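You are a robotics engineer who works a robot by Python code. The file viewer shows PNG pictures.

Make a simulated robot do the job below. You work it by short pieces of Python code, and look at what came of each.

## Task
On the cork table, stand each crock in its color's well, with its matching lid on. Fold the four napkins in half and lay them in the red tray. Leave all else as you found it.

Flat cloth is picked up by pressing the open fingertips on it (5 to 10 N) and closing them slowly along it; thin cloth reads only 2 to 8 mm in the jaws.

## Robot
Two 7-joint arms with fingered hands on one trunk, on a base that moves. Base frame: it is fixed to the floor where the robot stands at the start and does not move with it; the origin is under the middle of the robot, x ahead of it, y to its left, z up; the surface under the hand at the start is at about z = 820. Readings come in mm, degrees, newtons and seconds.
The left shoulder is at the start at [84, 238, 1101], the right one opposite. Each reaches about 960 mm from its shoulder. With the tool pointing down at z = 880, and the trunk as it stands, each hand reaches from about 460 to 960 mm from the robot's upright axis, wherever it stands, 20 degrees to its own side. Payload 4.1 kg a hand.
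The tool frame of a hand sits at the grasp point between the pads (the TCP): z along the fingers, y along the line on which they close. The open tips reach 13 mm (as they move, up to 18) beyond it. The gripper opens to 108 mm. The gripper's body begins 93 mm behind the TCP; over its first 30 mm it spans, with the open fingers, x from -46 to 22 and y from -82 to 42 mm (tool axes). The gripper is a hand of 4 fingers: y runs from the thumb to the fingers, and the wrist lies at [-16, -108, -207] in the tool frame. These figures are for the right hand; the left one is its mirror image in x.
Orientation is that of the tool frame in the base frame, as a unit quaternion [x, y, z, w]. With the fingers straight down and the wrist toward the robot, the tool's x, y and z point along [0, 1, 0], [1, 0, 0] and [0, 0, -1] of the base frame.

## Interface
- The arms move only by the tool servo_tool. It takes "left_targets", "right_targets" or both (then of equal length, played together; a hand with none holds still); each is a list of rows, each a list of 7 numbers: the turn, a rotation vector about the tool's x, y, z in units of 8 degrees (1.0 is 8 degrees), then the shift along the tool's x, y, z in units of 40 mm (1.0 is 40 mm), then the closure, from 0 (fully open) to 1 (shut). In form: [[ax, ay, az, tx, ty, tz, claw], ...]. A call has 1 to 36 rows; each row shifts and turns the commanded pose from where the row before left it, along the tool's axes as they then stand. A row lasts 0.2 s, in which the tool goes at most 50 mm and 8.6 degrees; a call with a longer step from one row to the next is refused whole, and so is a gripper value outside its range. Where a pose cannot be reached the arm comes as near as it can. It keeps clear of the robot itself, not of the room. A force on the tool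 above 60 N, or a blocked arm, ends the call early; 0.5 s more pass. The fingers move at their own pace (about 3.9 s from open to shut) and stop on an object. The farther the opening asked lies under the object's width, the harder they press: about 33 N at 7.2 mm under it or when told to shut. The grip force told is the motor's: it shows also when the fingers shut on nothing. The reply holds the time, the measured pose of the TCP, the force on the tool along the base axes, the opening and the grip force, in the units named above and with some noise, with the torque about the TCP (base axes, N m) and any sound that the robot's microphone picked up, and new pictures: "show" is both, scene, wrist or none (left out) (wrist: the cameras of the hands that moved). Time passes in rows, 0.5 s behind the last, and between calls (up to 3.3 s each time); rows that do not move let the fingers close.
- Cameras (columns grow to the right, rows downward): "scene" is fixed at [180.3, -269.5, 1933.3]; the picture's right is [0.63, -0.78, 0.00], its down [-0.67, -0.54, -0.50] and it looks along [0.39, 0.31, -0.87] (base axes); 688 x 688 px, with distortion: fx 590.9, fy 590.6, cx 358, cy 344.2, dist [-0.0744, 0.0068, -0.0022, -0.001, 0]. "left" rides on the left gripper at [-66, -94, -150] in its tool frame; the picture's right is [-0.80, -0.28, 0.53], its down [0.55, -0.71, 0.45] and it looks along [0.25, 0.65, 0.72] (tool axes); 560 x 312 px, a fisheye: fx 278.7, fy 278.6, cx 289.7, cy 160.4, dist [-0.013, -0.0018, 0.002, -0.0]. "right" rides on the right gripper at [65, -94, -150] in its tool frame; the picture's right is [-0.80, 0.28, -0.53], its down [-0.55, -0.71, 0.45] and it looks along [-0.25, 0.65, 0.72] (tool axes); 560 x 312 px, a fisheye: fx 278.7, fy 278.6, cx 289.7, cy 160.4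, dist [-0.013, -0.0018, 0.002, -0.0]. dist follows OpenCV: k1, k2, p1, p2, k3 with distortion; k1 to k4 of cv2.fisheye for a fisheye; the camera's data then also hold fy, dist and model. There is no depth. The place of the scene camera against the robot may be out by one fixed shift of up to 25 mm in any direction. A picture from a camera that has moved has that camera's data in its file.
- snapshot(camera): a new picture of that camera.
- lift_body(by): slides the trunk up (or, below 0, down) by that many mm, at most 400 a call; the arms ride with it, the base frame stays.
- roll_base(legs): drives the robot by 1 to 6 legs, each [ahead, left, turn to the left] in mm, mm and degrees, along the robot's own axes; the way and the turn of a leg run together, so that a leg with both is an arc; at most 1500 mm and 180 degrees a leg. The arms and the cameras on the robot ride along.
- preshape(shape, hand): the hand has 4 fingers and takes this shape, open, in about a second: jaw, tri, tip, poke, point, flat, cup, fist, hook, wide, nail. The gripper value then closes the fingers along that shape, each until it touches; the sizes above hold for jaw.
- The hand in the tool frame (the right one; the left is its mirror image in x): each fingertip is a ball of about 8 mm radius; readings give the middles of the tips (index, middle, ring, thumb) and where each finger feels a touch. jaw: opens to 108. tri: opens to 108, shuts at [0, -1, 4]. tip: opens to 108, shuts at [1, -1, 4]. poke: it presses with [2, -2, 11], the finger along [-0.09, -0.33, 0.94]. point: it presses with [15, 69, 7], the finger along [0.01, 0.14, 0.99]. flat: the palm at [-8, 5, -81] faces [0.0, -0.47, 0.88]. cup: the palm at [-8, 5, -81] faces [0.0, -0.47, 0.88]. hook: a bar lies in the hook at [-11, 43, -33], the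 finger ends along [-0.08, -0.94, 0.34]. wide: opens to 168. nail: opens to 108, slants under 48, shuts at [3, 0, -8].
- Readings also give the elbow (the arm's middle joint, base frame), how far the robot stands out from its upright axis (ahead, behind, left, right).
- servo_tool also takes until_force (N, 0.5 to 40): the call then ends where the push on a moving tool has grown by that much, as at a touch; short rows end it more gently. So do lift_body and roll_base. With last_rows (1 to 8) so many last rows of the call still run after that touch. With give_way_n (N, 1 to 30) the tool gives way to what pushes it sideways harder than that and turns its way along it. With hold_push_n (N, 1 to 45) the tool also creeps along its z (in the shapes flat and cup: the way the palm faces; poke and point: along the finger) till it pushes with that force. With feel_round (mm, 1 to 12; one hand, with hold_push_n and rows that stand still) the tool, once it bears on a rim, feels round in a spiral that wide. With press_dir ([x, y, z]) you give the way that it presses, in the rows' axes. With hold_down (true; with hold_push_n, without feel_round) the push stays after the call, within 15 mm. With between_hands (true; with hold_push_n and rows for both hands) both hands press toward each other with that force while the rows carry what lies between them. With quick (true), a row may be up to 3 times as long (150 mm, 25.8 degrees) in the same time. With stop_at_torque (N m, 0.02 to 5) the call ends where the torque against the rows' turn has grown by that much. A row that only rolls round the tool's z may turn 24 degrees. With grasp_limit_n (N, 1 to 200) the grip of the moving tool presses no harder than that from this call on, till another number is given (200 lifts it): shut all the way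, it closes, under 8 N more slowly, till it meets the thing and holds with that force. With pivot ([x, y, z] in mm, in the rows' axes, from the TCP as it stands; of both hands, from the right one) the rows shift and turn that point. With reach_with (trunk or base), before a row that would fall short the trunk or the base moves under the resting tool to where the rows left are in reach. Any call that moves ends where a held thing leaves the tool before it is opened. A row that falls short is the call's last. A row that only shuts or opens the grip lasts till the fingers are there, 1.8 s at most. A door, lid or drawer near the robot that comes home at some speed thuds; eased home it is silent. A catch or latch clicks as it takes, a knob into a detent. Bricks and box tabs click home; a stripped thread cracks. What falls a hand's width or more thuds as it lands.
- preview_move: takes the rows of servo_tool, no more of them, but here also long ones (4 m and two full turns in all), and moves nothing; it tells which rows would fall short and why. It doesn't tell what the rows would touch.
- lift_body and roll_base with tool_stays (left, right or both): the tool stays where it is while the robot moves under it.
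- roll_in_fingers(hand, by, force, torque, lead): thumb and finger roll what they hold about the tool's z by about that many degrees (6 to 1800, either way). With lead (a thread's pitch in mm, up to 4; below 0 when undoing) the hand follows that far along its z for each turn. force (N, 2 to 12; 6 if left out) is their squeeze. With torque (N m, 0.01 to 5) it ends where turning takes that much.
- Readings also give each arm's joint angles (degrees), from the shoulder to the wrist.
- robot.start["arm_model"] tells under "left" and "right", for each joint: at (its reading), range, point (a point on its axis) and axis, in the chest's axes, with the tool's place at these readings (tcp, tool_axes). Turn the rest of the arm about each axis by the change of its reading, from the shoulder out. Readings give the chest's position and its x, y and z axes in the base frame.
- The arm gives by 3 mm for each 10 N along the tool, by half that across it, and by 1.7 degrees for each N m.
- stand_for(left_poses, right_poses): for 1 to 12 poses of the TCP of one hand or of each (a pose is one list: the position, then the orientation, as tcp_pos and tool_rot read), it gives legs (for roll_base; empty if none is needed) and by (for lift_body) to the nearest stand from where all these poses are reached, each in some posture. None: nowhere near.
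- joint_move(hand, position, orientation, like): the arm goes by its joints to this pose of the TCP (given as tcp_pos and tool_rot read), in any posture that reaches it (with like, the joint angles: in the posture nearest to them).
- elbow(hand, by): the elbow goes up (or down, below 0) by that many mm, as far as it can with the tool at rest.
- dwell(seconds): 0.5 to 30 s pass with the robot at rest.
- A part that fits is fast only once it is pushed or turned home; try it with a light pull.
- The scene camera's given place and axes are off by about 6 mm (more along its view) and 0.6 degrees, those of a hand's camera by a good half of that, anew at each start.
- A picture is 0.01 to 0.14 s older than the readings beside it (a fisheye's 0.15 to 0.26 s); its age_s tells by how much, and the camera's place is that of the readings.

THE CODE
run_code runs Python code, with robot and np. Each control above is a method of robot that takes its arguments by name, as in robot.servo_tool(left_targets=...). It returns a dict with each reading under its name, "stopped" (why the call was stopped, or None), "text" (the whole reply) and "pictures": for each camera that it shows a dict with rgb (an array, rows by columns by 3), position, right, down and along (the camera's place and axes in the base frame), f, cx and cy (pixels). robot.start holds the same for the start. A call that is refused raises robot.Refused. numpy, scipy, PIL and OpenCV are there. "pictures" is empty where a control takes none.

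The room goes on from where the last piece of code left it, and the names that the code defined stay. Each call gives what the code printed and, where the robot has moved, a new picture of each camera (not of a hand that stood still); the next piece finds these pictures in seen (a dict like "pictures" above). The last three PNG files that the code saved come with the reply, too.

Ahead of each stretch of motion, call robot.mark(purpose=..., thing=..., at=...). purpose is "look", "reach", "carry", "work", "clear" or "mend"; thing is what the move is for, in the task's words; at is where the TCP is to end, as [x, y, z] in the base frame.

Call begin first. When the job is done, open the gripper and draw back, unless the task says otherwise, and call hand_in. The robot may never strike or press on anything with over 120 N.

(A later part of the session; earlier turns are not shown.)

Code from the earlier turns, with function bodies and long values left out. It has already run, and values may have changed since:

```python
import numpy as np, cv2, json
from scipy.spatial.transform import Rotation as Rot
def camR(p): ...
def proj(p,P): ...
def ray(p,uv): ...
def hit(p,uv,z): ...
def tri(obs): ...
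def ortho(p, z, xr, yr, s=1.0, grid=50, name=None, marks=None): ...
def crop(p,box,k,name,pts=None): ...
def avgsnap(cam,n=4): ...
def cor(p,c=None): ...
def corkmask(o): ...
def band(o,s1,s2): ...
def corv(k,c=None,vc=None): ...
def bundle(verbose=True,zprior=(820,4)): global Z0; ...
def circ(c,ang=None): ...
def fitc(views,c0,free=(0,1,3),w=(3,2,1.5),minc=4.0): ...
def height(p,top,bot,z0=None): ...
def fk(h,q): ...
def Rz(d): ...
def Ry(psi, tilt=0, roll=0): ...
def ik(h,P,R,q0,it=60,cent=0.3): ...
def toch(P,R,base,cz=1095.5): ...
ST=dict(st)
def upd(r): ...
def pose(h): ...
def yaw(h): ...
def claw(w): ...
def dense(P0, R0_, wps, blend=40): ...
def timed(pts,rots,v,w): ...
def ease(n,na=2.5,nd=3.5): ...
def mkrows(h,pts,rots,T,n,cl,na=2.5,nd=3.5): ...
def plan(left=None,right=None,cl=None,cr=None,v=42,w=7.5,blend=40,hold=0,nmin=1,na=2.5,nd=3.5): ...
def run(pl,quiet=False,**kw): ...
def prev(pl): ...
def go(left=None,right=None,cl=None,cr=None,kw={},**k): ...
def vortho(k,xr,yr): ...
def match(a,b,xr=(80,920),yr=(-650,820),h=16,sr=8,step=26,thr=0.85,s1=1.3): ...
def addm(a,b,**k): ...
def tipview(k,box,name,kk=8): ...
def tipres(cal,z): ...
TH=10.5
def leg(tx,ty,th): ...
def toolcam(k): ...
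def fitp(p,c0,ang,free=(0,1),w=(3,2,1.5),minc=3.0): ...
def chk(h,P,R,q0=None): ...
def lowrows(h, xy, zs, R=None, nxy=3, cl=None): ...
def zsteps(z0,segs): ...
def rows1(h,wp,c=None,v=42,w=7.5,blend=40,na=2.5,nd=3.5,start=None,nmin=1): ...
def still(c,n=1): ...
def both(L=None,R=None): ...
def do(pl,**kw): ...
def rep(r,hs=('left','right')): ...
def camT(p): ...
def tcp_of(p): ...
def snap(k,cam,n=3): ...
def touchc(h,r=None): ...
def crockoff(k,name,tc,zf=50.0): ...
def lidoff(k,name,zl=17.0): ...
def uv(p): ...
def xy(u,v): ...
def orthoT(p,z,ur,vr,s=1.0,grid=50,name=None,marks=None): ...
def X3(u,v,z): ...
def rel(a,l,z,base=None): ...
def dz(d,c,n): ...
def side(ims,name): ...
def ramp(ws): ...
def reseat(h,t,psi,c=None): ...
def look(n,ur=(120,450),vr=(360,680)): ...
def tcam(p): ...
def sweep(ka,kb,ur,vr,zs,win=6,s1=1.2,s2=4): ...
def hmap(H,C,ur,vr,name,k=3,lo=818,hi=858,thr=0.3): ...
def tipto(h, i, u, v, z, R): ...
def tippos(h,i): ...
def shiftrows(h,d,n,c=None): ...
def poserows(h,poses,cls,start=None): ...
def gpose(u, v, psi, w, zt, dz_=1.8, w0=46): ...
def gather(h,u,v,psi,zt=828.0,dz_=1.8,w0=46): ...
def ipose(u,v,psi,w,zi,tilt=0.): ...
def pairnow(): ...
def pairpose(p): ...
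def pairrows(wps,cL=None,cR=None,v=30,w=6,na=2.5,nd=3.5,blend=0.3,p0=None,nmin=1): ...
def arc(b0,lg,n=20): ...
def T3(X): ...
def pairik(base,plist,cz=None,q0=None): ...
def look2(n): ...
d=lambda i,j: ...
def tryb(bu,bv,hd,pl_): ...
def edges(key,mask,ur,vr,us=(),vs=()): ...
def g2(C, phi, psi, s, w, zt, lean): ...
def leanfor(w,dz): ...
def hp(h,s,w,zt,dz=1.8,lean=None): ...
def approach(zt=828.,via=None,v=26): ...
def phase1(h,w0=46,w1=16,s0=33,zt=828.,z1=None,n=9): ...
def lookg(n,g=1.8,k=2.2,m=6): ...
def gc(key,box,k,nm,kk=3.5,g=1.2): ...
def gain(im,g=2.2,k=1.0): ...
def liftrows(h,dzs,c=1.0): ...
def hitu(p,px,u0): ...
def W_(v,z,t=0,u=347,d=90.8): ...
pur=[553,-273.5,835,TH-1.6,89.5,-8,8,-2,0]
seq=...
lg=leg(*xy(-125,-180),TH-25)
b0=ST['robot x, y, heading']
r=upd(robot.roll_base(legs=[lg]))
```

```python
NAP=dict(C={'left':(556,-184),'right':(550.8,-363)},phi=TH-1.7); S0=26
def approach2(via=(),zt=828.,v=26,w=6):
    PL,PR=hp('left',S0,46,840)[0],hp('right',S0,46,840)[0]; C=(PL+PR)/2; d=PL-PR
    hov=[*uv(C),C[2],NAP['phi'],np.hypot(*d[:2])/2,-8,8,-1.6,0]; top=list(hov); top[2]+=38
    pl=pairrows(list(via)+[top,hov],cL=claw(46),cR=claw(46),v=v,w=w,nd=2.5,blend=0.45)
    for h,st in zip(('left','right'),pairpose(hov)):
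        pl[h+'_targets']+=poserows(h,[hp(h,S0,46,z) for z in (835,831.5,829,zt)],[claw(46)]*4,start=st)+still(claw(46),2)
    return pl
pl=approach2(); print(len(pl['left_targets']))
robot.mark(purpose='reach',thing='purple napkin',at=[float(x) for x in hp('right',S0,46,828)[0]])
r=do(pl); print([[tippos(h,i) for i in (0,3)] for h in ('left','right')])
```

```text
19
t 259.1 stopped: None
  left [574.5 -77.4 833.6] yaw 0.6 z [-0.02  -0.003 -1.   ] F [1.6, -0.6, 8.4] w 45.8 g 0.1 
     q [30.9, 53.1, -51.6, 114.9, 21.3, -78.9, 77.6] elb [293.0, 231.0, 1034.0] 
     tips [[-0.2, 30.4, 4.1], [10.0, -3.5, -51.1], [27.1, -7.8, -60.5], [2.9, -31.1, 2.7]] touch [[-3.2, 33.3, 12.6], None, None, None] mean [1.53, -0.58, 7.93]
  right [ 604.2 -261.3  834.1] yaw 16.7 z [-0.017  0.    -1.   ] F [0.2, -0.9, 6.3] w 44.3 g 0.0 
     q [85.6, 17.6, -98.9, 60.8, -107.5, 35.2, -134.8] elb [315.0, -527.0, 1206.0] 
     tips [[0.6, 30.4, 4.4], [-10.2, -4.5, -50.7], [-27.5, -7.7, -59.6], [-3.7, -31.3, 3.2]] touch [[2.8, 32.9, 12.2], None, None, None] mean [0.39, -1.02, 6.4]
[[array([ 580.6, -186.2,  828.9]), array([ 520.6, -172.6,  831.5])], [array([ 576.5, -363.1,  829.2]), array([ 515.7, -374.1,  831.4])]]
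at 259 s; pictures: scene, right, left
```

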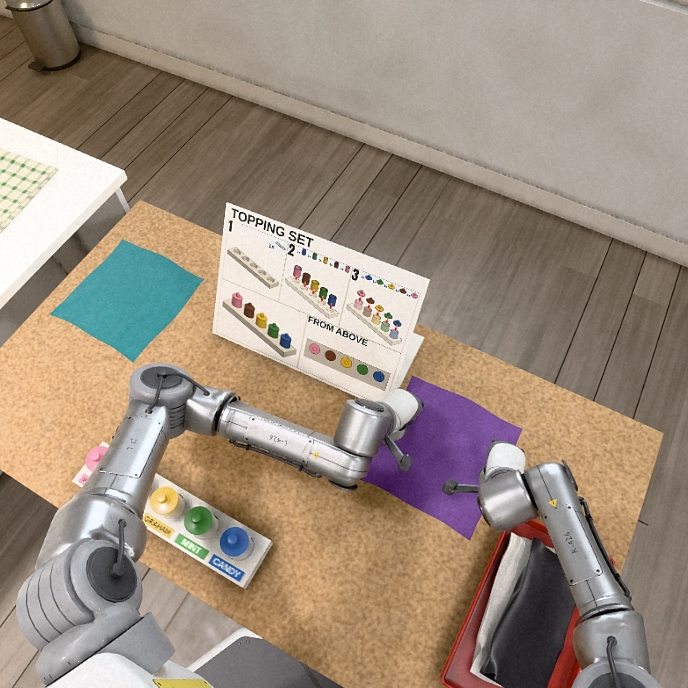

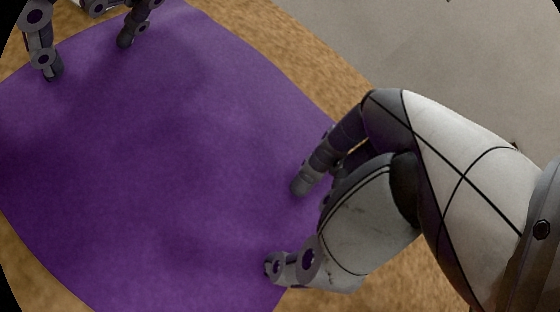

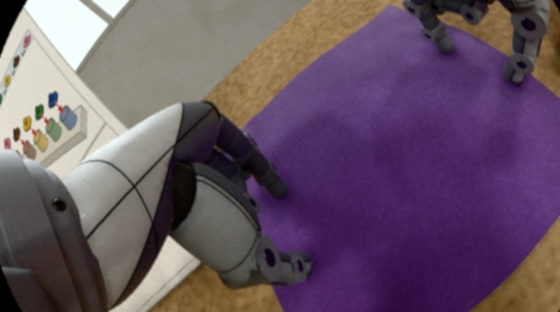

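```python
robot.mark(purpose='work',thing='purple napkin',at=[float(x) for x in hp('right',S0-30,16,828)[0]])
r=run(both(phase1('left',s0=S0,z1=828.3),phase1('right',s0=S0,z1=828.0)),grasp_limit_n=8)
print([[tippos(h,i) for i in (0,3)] for h in ('left','right')]); lookg(60,1.0,1.7)
```

```text
t 261.4 stopped: None
  left [560.2 -81.4 831.3] yaw 1.0 z [-0.048 -0.    -0.999] F [3.1, 0.8, 2.7] w 21.1 g 7.4 
     q [30.6, 52.7, -51.7, 116.8, 22.2, -81.4, 78.3] elb [292.0, 230.0, 1031.0] 
     tips [[-0.8, 11.5, 2.4], [8.9, -2.7, -63.9], [27.5, -3.7, -70.9], [-1.1, -9.0, -0.2]] touch [[-4.6, 11.0, 10.7], None, None, None] mean None
  right [ 589.3 -261.1  832.5] yaw 16.5 z [-0.05  -0.01  -0.999] F [2.8, 0.6, 3.3] w 21.3 g 8.0 
     q [86.2, 18.3, -99.4, 63.6, -107.5, 36.9, -133.1] elb [314.0, -531.0, 1210.0] 
     tips [[1.9, 12.0, 2.1], [-9.7, -2.9, -64.5], [-28.0, -4.0, -71.3], [1.1, -8.7, 0.7]] touch [[4.5, 12.3, 10.6], None, None, None] mean None
[[array([ 547.1, -184.8,  828.3]), array([ 526.9, -181.7,  831.9])], [array([ 543.5, -361. ,  829.8]), array([ 523.1, -363.9,  832.2])]]
settled by [-0.  -0.1  0.7]
at 262 s; pictures: scene, right, left, a.png, b.png
```

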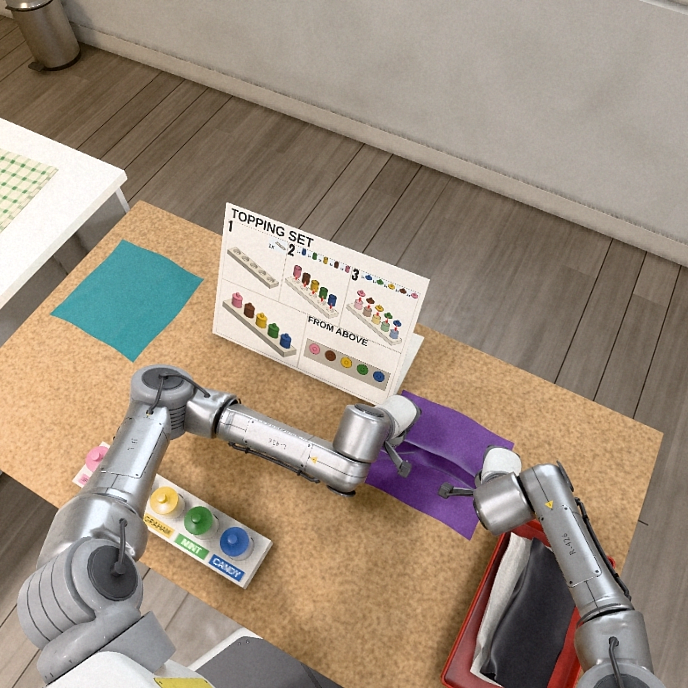

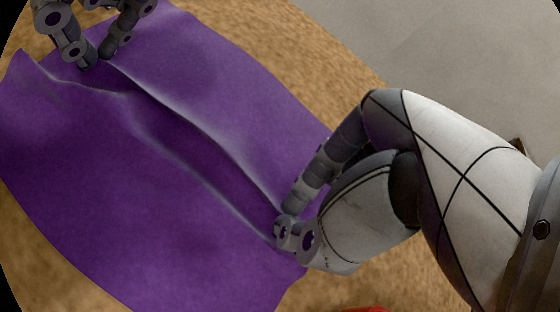

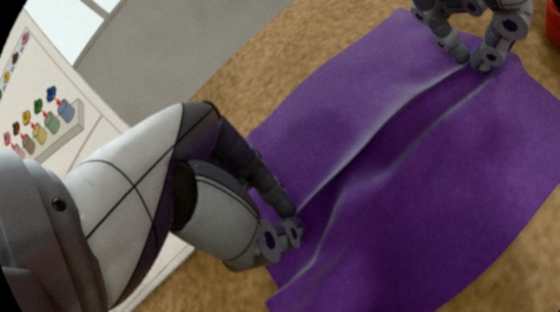

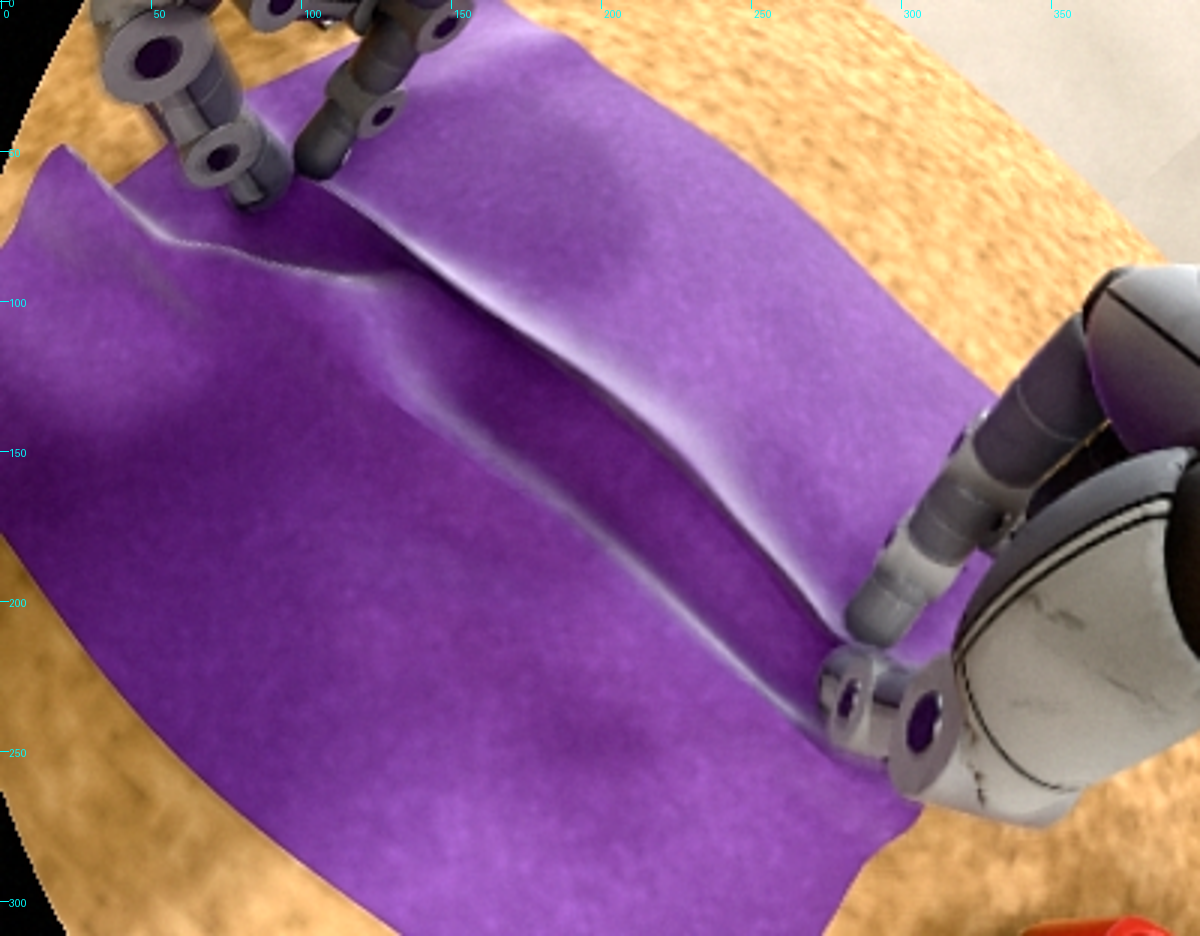

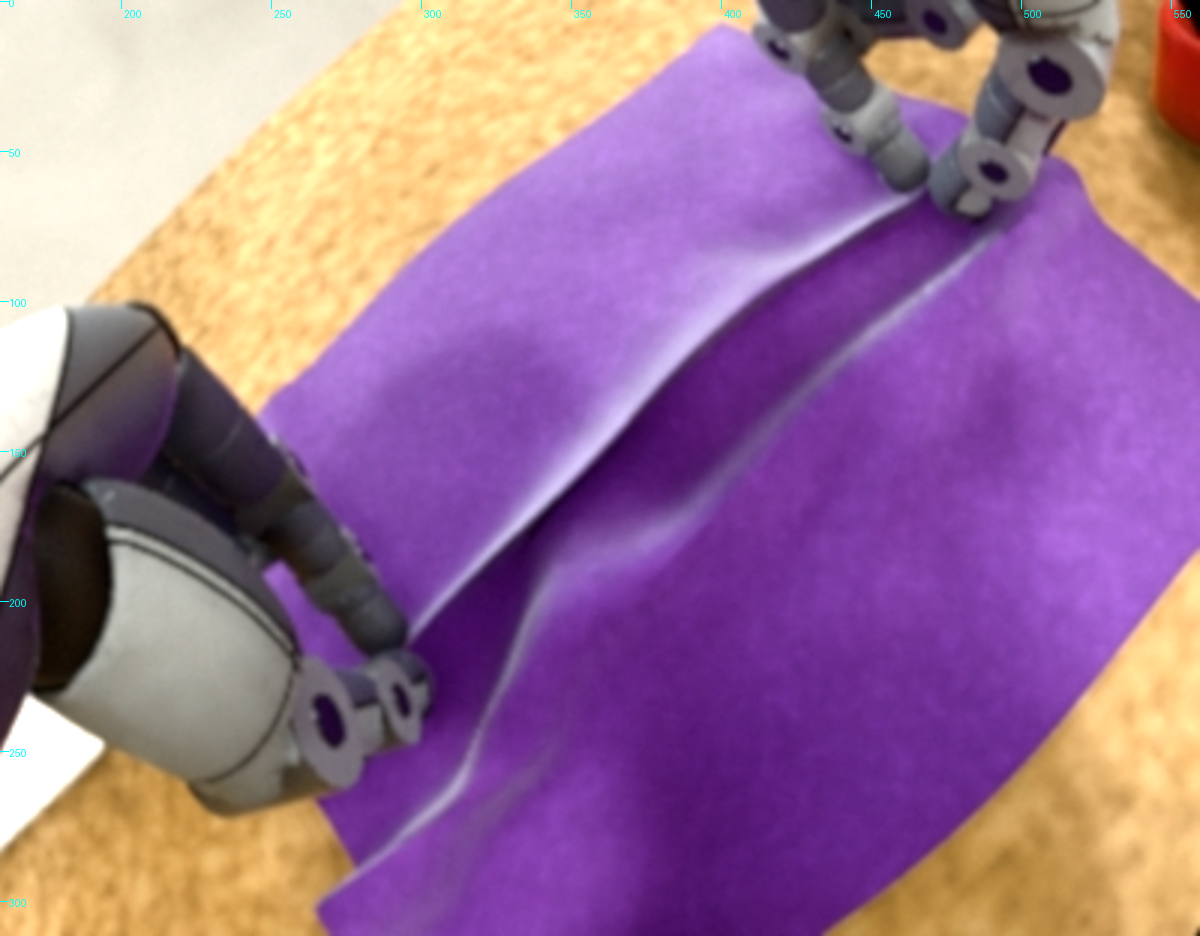

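```python
def hpi(h,s,w,zi,lean):
    phi=NAP['phi']; C=NAP['C'][h]; R=Ry(phi+(-8 if h=='left' else 8),-lean); I=X3(C[0],C[1],zi)+Rz(phi)@[s,0,0]; return I-R@[0,w/2+8,4.5],R
CMD={'left':hp('left',S0-30,16,828.3),'right':hp('right',S0-30,16,828.0)}
def seqrows(h,steps):
    ps=[hpi(h,*x) for x in steps]; rows=poserows(h,ps,[claw(x[1]) for x in steps],start=CMD[h]); CMD[h]=ps[-1]; return rows
n=12; ws=np.linspace(16,70,n+1)[1:]; ss=np.linspace(S0-30,S0+7,n+1)[1:]
pl=both(seqrows('left',[(s,w,825.0,3.2) for s,w in zip(ss,ws)]),seqrows('right',[(s,w,824.7,3.2) for s,w in zip(ss,ws)]))
robot.mark(purpose='mend',thing='purple napkin',at=[float(x) for x in CMD['right'][0]])
r=do(pl); print([[tippos(h,i) for i in (0,3)] for h in ('left','right')]); lookg(61,1.0,1.7); snap('S61','scene',2)
side([gain(orthoT(corv(k),821.5,(400,710),(-420,-110),1.8),1,1.5) for k in ('L61','R61','S61')],'c.png')
```

```text
t 267.6 stopped: None
  left [568.7 -77.1 834.5] yaw 0.9 z [-0.045 -0.003 -0.999] F [-3.1, 0.1, 6.9] w 75.6 g 0.1 
     q [31.0, 53.0, -51.1, 115.5, 23.0, -80.2, 77.3] elb [294.0, 231.0, 1034.0] 
     tips [[0.3, 46.6, 4.9], [9.2, -3.6, -50.7], [26.8, -7.3, -59.5], [5.2, -43.5, 3.0]] touch None mean None
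  right [ 598.7 -263.2  834.6] yaw 16.7 z [-0.046 -0.011 -0.999] F [-2.4, 0.0, 4.2] w 73.9 g 0.0 
     q [85.6, 17.8, -98.8, 60.8, -105.3, 36.5, -136.8] elb [315.0, -528.0, 1206.0] 
     tips [[0.1, 50.3, 2.3], [-9.1, -3.7, -50.9], [-26.9, -6.9, -60.4], [-3.4, -41.9, 3.3]] touch [[2.5, 55.6, 10.5], None, None, None] mean None
[[array([ 590.9, -186.9,  827.5]), array([ 503. , -167. ,  833.5])], [array([ 590.5, -362.4,  830. ]), array([ 499.3, -375.8,  833.3])]]
at 268 s; pictures: scene, right, left, a.png, b.png, c.png
```

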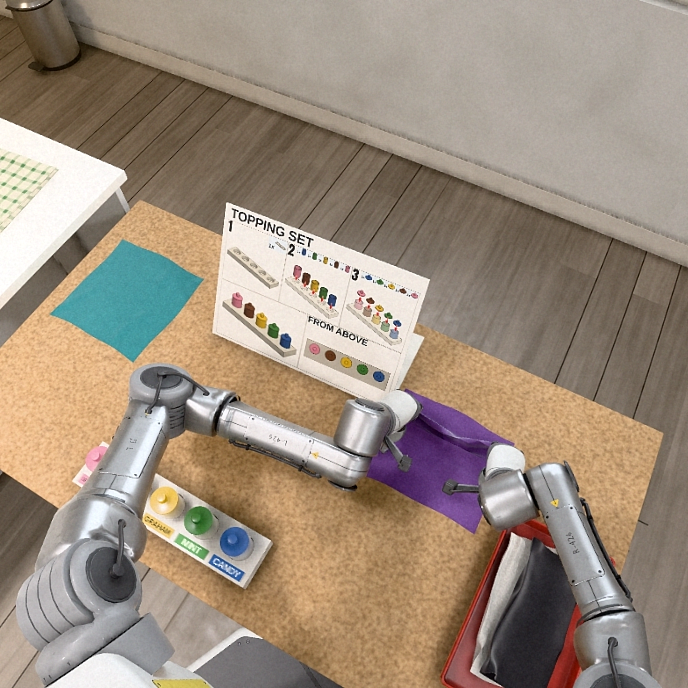

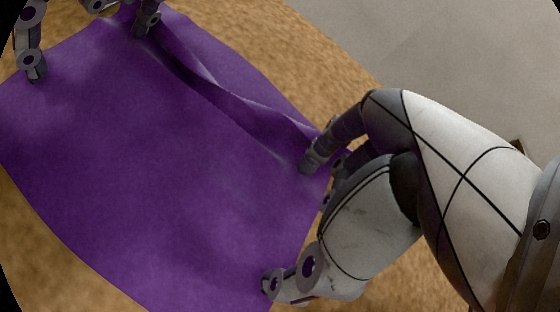

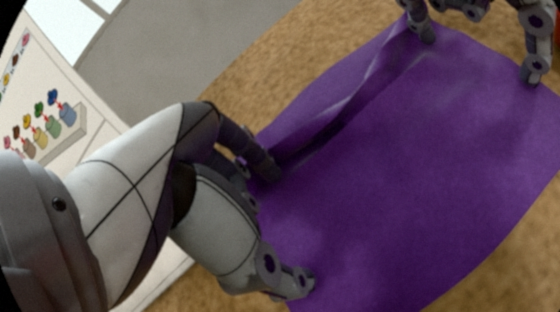

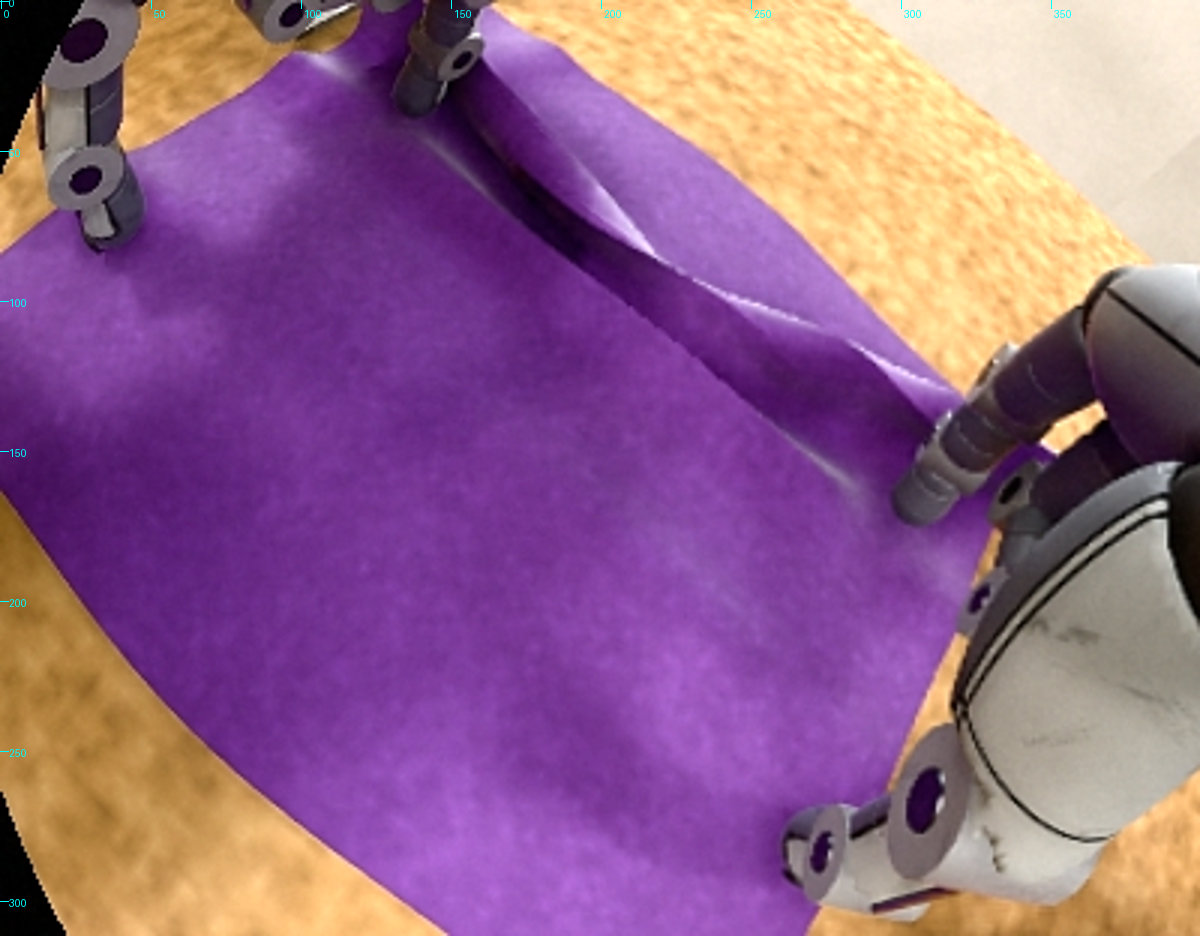

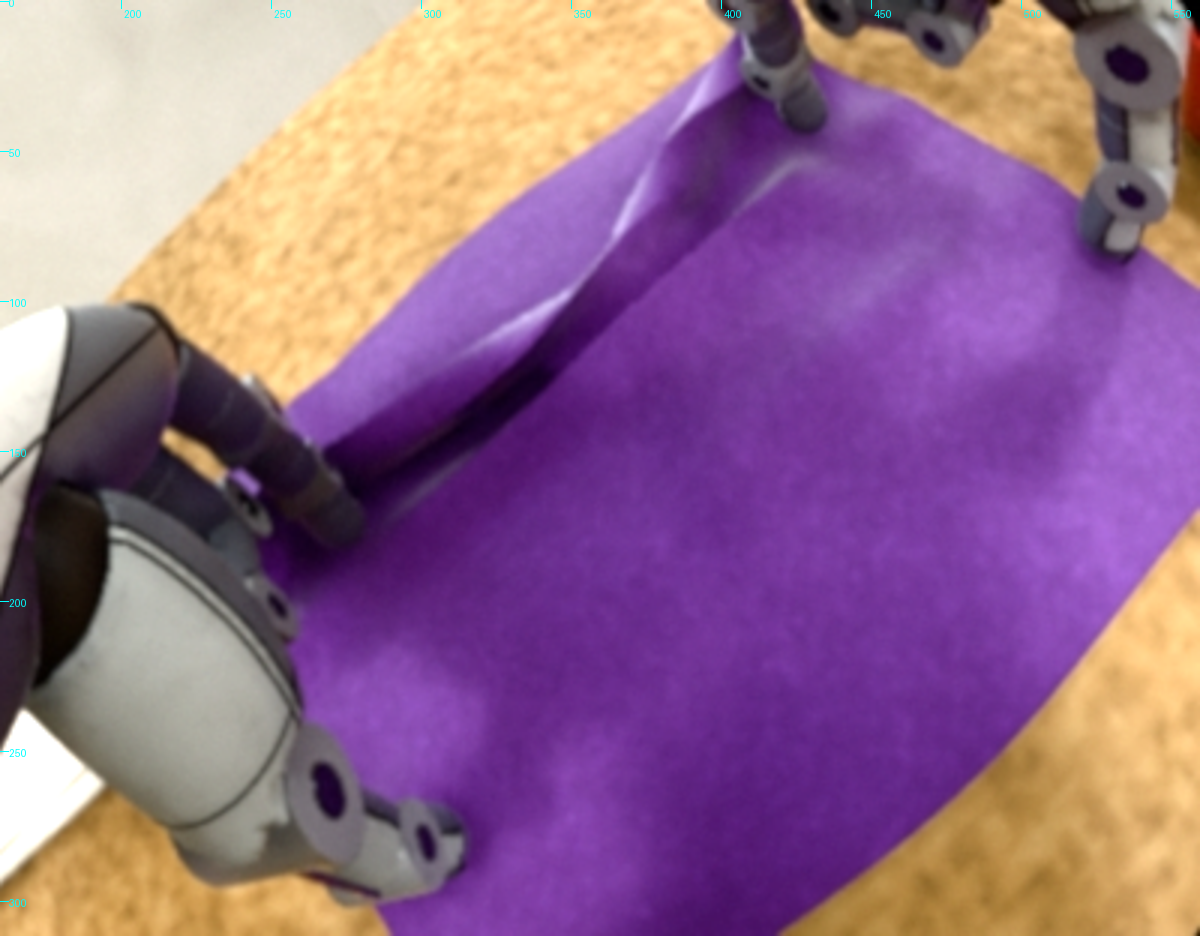

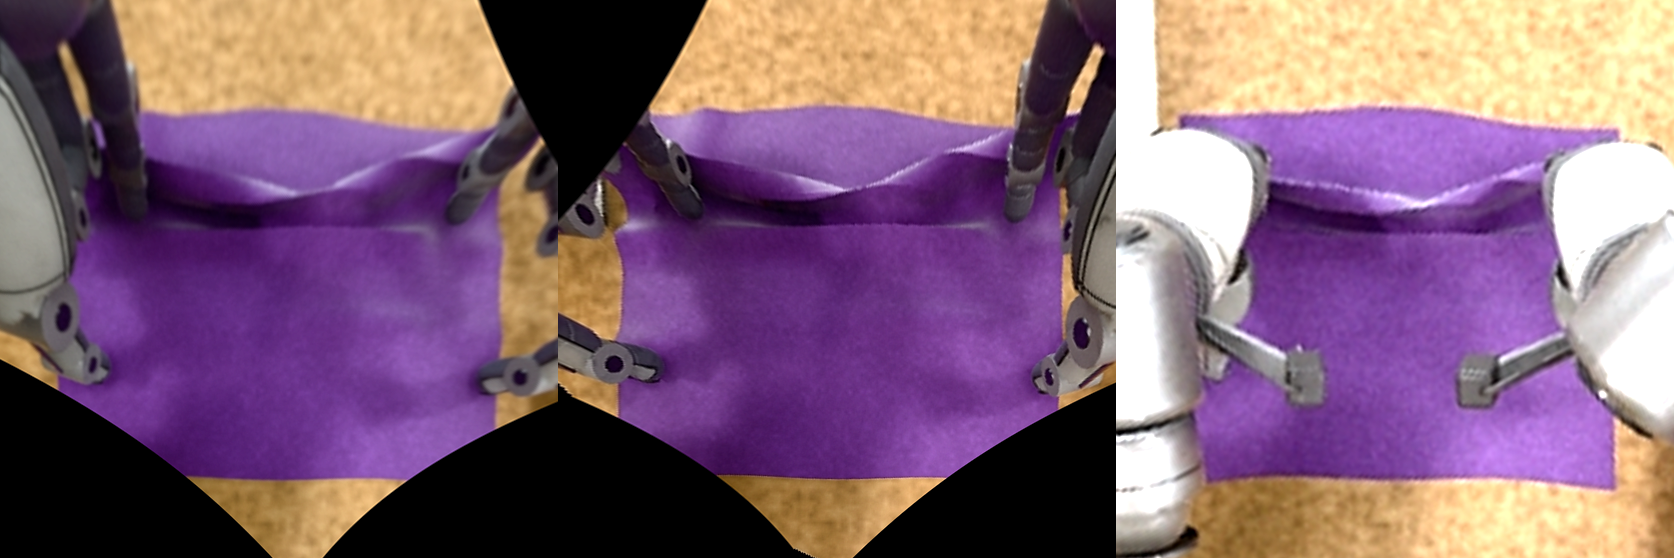

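```python
n=8; ss=S0+7-35*ease(n,1.5,2)[1:]/ease(n,1.5,2)[-1]
pl=both(seqrows('left',[(s,70,825.0,3.2) for s in ss]),seqrows('right',[(s,70,824.7,3.2) for s in ss]))
robot.mark(purpose='work',thing='purple napkin',at=[float(x) for x in CMD['right'][0]])
r=do(pl); print([[tippos(h,i) for i in (0,3)] for h in ('left','right')]); lookg(62,1.0,1.7); snap('S62','scene',2)
side([gain(orthoT(corv(k),821.5,(400,710),(-420,-110),1.8),1,1.5) for k in ('L62','R62','S62')],'c.png')
```

```text
t 269.7 stopped: None
  left [535.6 -81.6 834.8] yaw 1.0 z [-0.044 -0.002 -0.999] F [4.0, 2.0, 7.8] w 72.8 g 0.1 
     q [28.3, 53.1, -51.5, 121.1, 20.0, -83.8, 79.9] elb [281.0, 237.0, 1026.0] 
     tips [[-0.2, 42.2, 5.3], [9.2, -3.6, -50.7], [27.1, -8.1, -60.4], [5.2, -43.5, 3.0]] touch [[-3.4, 46.2, 13.5], None, None, None] mean None
  right [ 565.9 -268.2  835.6] yaw 16.7 z [-0.042 -0.009 -0.999] F [2.6, -0.4, 6.7] w 72.6 g 0.0 
     q [87.4, 21.1, -100.5, 71.1, -113.0, 37.6, -125.3] elb [312.0, -546.0, 1224.0] 
     tips [[-0.2, 42.2, 5.4], [-9.1, -3.7, -50.9], [-26.9, -6.9, -60.4], [-4.5, -42.6, 3.4]] touch [[4.3, 46.1, 12.5], None, None, None] mean None
[[array([ 553.1, -185. ,  827.7]), array([ 469.6, -165.5,  833.7])], [array([ 549.3, -362.5,  828.4]), array([ 465.6, -375.9,  834. ])]]
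at 270 s; pictures: scene, right, left, a.png, b.png, c.png
```

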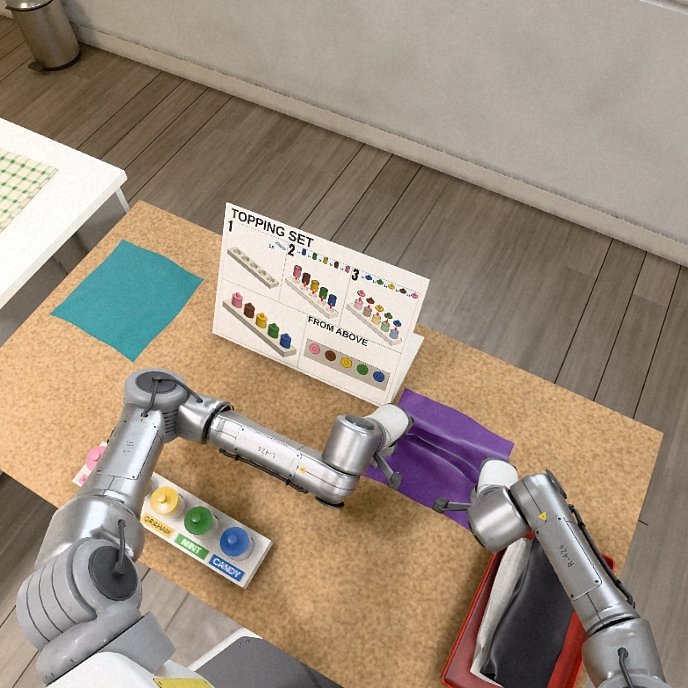

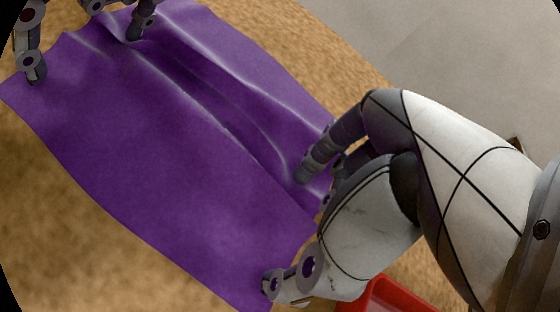

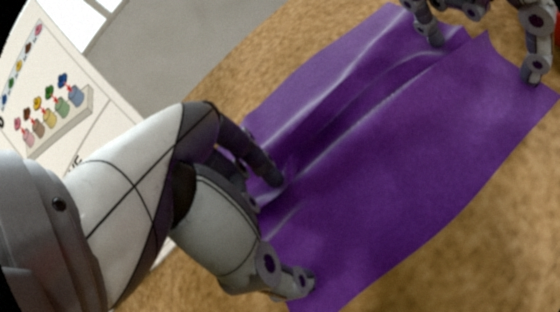

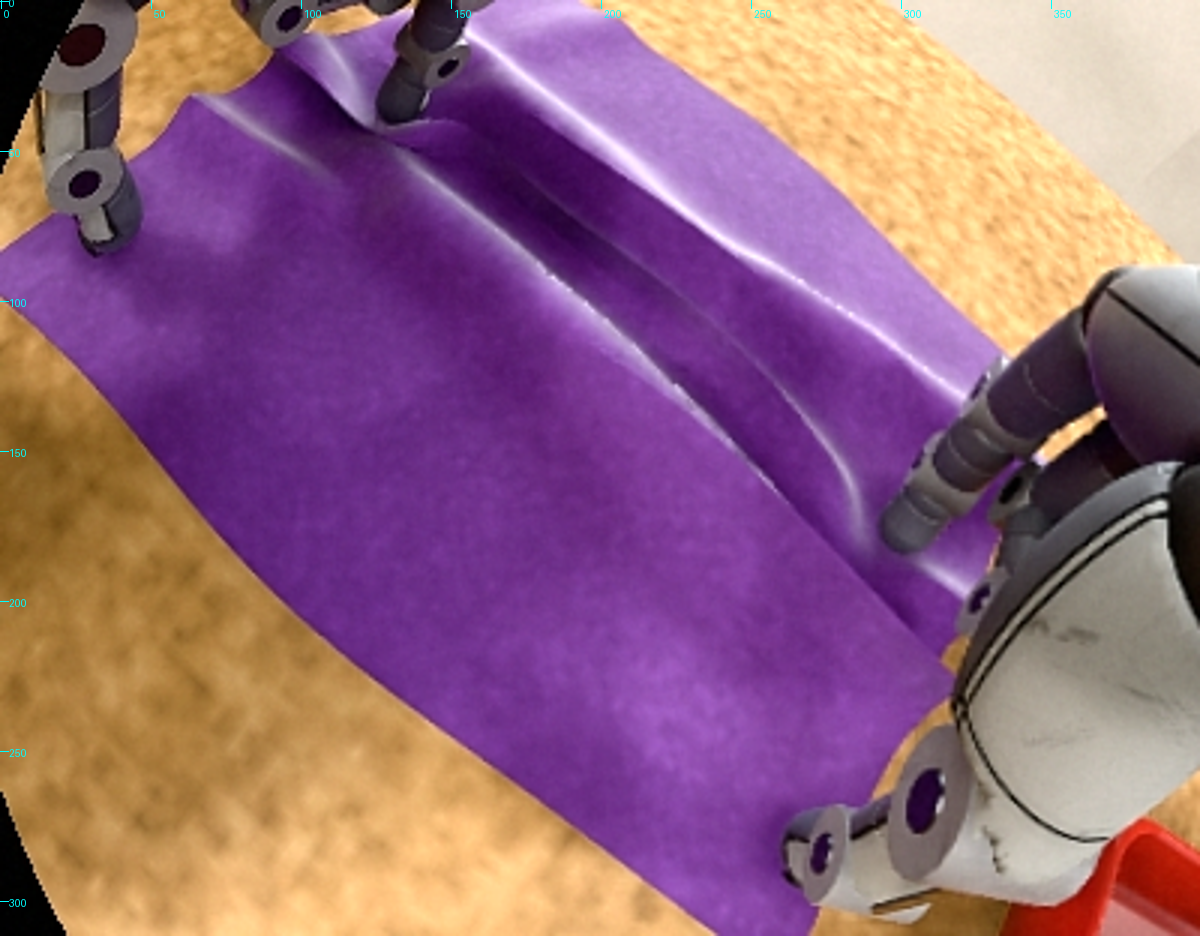

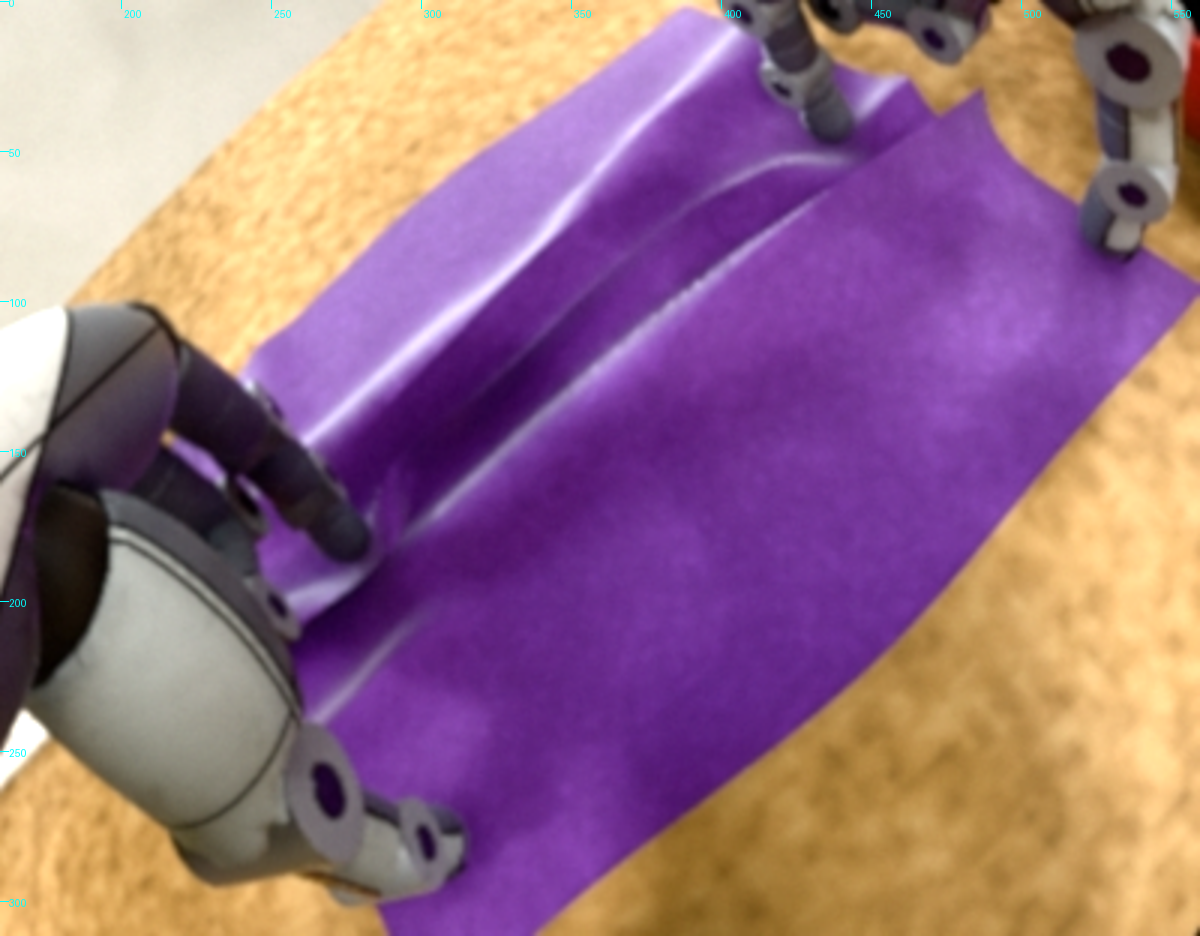

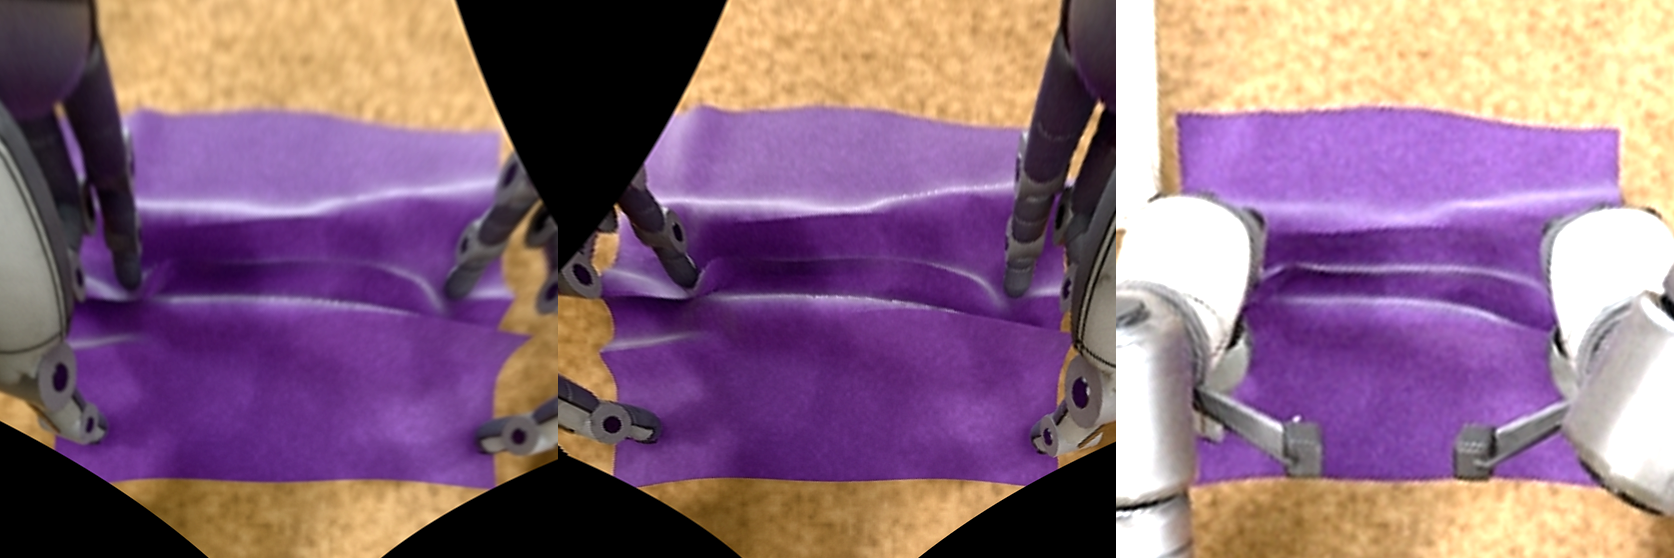

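```python
snap('R63','right',10); snap('L63','left',10)
gc('R63',(40,0,200,110),7,'a.png',1.8,1.0); gc('L63',(390,0,540,110),7,'b.png',1.5,1.0)
H,C=sweep('L63','R63',(450,650),(-400,-130),np.arange(816,852,1.0),win=4)
hmap(H,C,(450,650),(-400,-130),'c.png',k=4,lo=818,hi=846,thr=0.25)
```

```text
at 270 s; pictures: a.png, b.png, c.png
```

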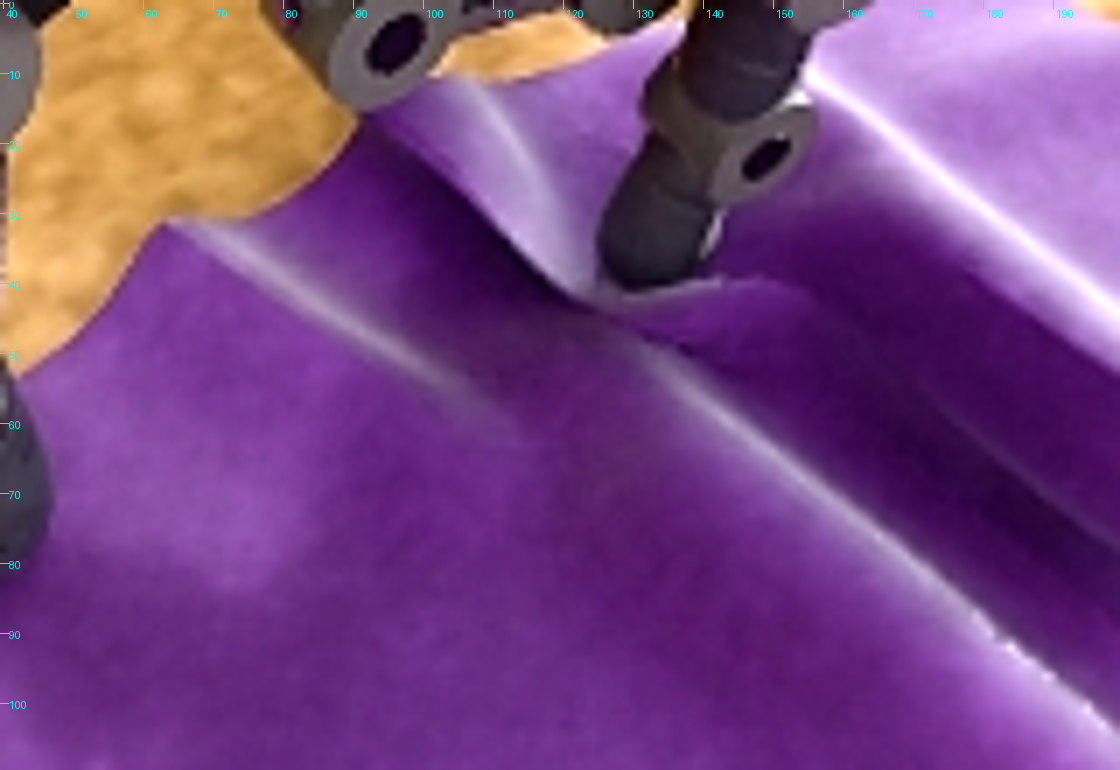

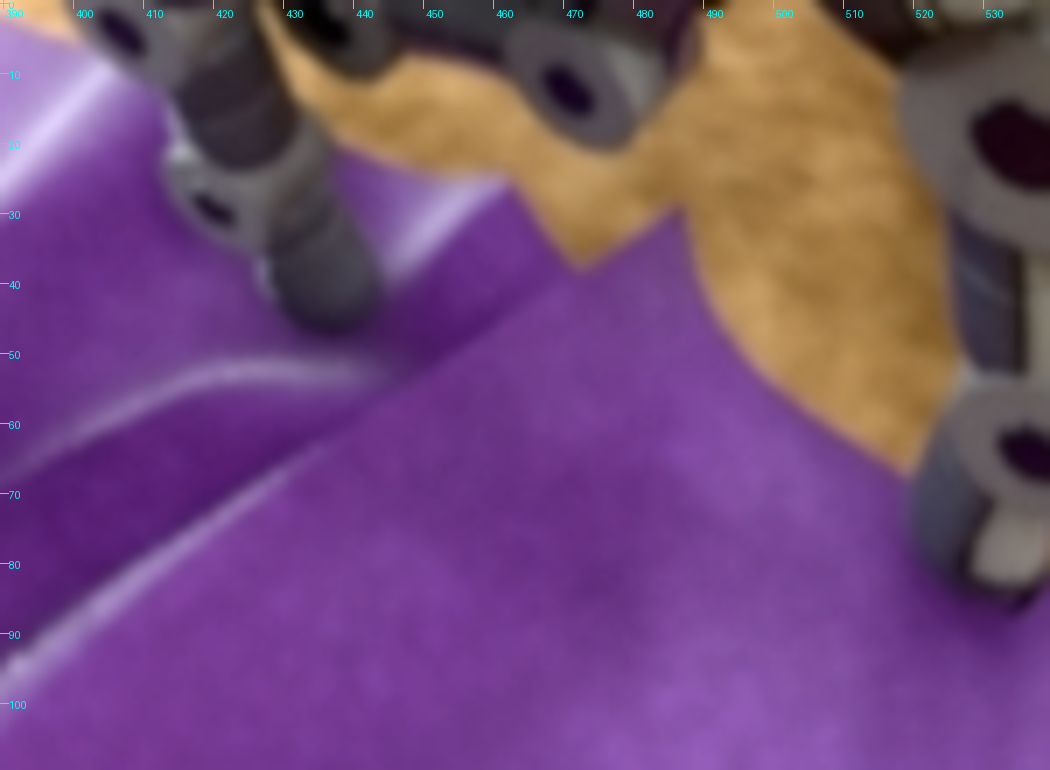

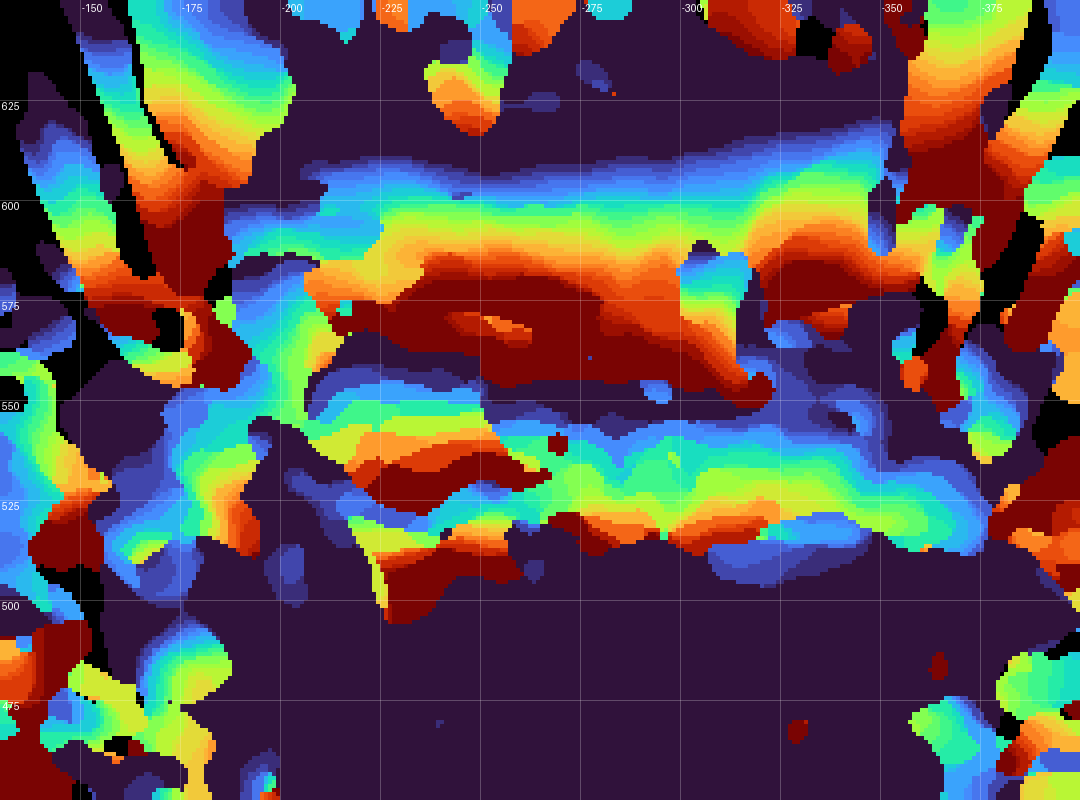

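```python
A,B=corv('R63'),corv('L63')
def hitv(p,px,v0):
    d=ray(p,px)[0]; n=Rz(TH)@[0,1,0.]; t=(v0-n@p['position'])/(n@d); return T3(p['position']+t*d)
print(T3(hit(B,(519,67),821.5)),T3(hit(B,(497,52),821.5)),T3(hit(B,(437,20),821.5)),T3(hit(B,(400,6),821.5)))
for v0 in (-386,): print([tuple(hitv(B,p_,v0)[[0,2]]) for p_ in [(519,67),(497,52),(490,40),(487,29),(472,38),(462,25),(450,24),(437,20)]])
print(T3(hit(A,(42,53),821.5)),T3(hit(A,(75,30),821.5)),T3(hit(A,(113,11),821.5)))
for v0 in (-143,): print([tuple(hitv(A,p_,v0)[[0,2]]) for p_ in [(42,53),(55,42),(63,31),(75,30),(90,17),(102,10),(113,11),(137,3)]])
for a,b in [((112,62),(305,201)),((130,48),(291,183)),((124,42),(284,190)),((184,92),(337,142)),((225,128),(390,96)),((290,183),(446,53))]:
    X,e=tri([(A,a),(B,b)]); print(T3(X),e)
snap('S63','scene',10); gc('S63',(370,370,530,530),6,'a.png',1.5,1.0); gc('R63',(190,90,350,260),6,'b.png',1.8,1.0); gc('L63',(230,120,370,260),7,'c.png',1.7,1.0)
```

```text
[ 478.4 -384.4  821.5] [ 501.2 -386.   821.5] [ 569.  -388.1  821.5] [ 617.7 -387.   821.5]
[(np.float64(479.1), np.float64(819.7)), (np.float64(501.2), np.float64(821.5)), (np.float64(508.2), np.float64(830.5)), (np.float64(510.7), np.float64(840.7)), (np.float64(527.3), np.float64(822.0)), (np.float64(537.0), np.float64(831.7)), (np.float64(551.1), np.float64(826.1)), (np.float64(566.9), np.float64(823.8))]
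[ 487.5 -142.1  821.5] [ 523.2 -139.8  821.5] [ 565.1 -141.4  821.5]
[(np.float64(487.1), np.float64(822.3)), (np.float64(500.6), np.float64(824.7)), (np.float64(509.1), np.float64(830.9)), (np.float64(521.2), np.float64(824.5)), (np.float64(537.1), np.float64(829.7)), (np.float64(550.2), np.float64(830.7)), (np.float64(563.7), np.float64(823.0)), (np.float64(594.7), np.float64(818.8))]
[ 525.3 -191.5  818.2] [array([-0.6,  0.7]), array([-0.6, -0.8])]
[ 545.9 -190.3  819.5] [array([-0.6,  0.7]), array([-0.6, -0.7])]
[ 544.8 -182.8  821.1] [array([-1. ,  1.2]), array([-1. , -1.2])]
[ 574.6 -240.2  782.5] [array([-0.6,  0.7]), array([-0.6, -0.7])]
[ 545.2 -295.6  818.1] [array([-0.4,  0.5]), array([-0.4, -0.4])]
[ 538.9 -359.3  820. ] [array([-1.9,  2.1]), array([-1.6, -2. ])]
at 270 s; pictures: a.png, b.png, c.png
```

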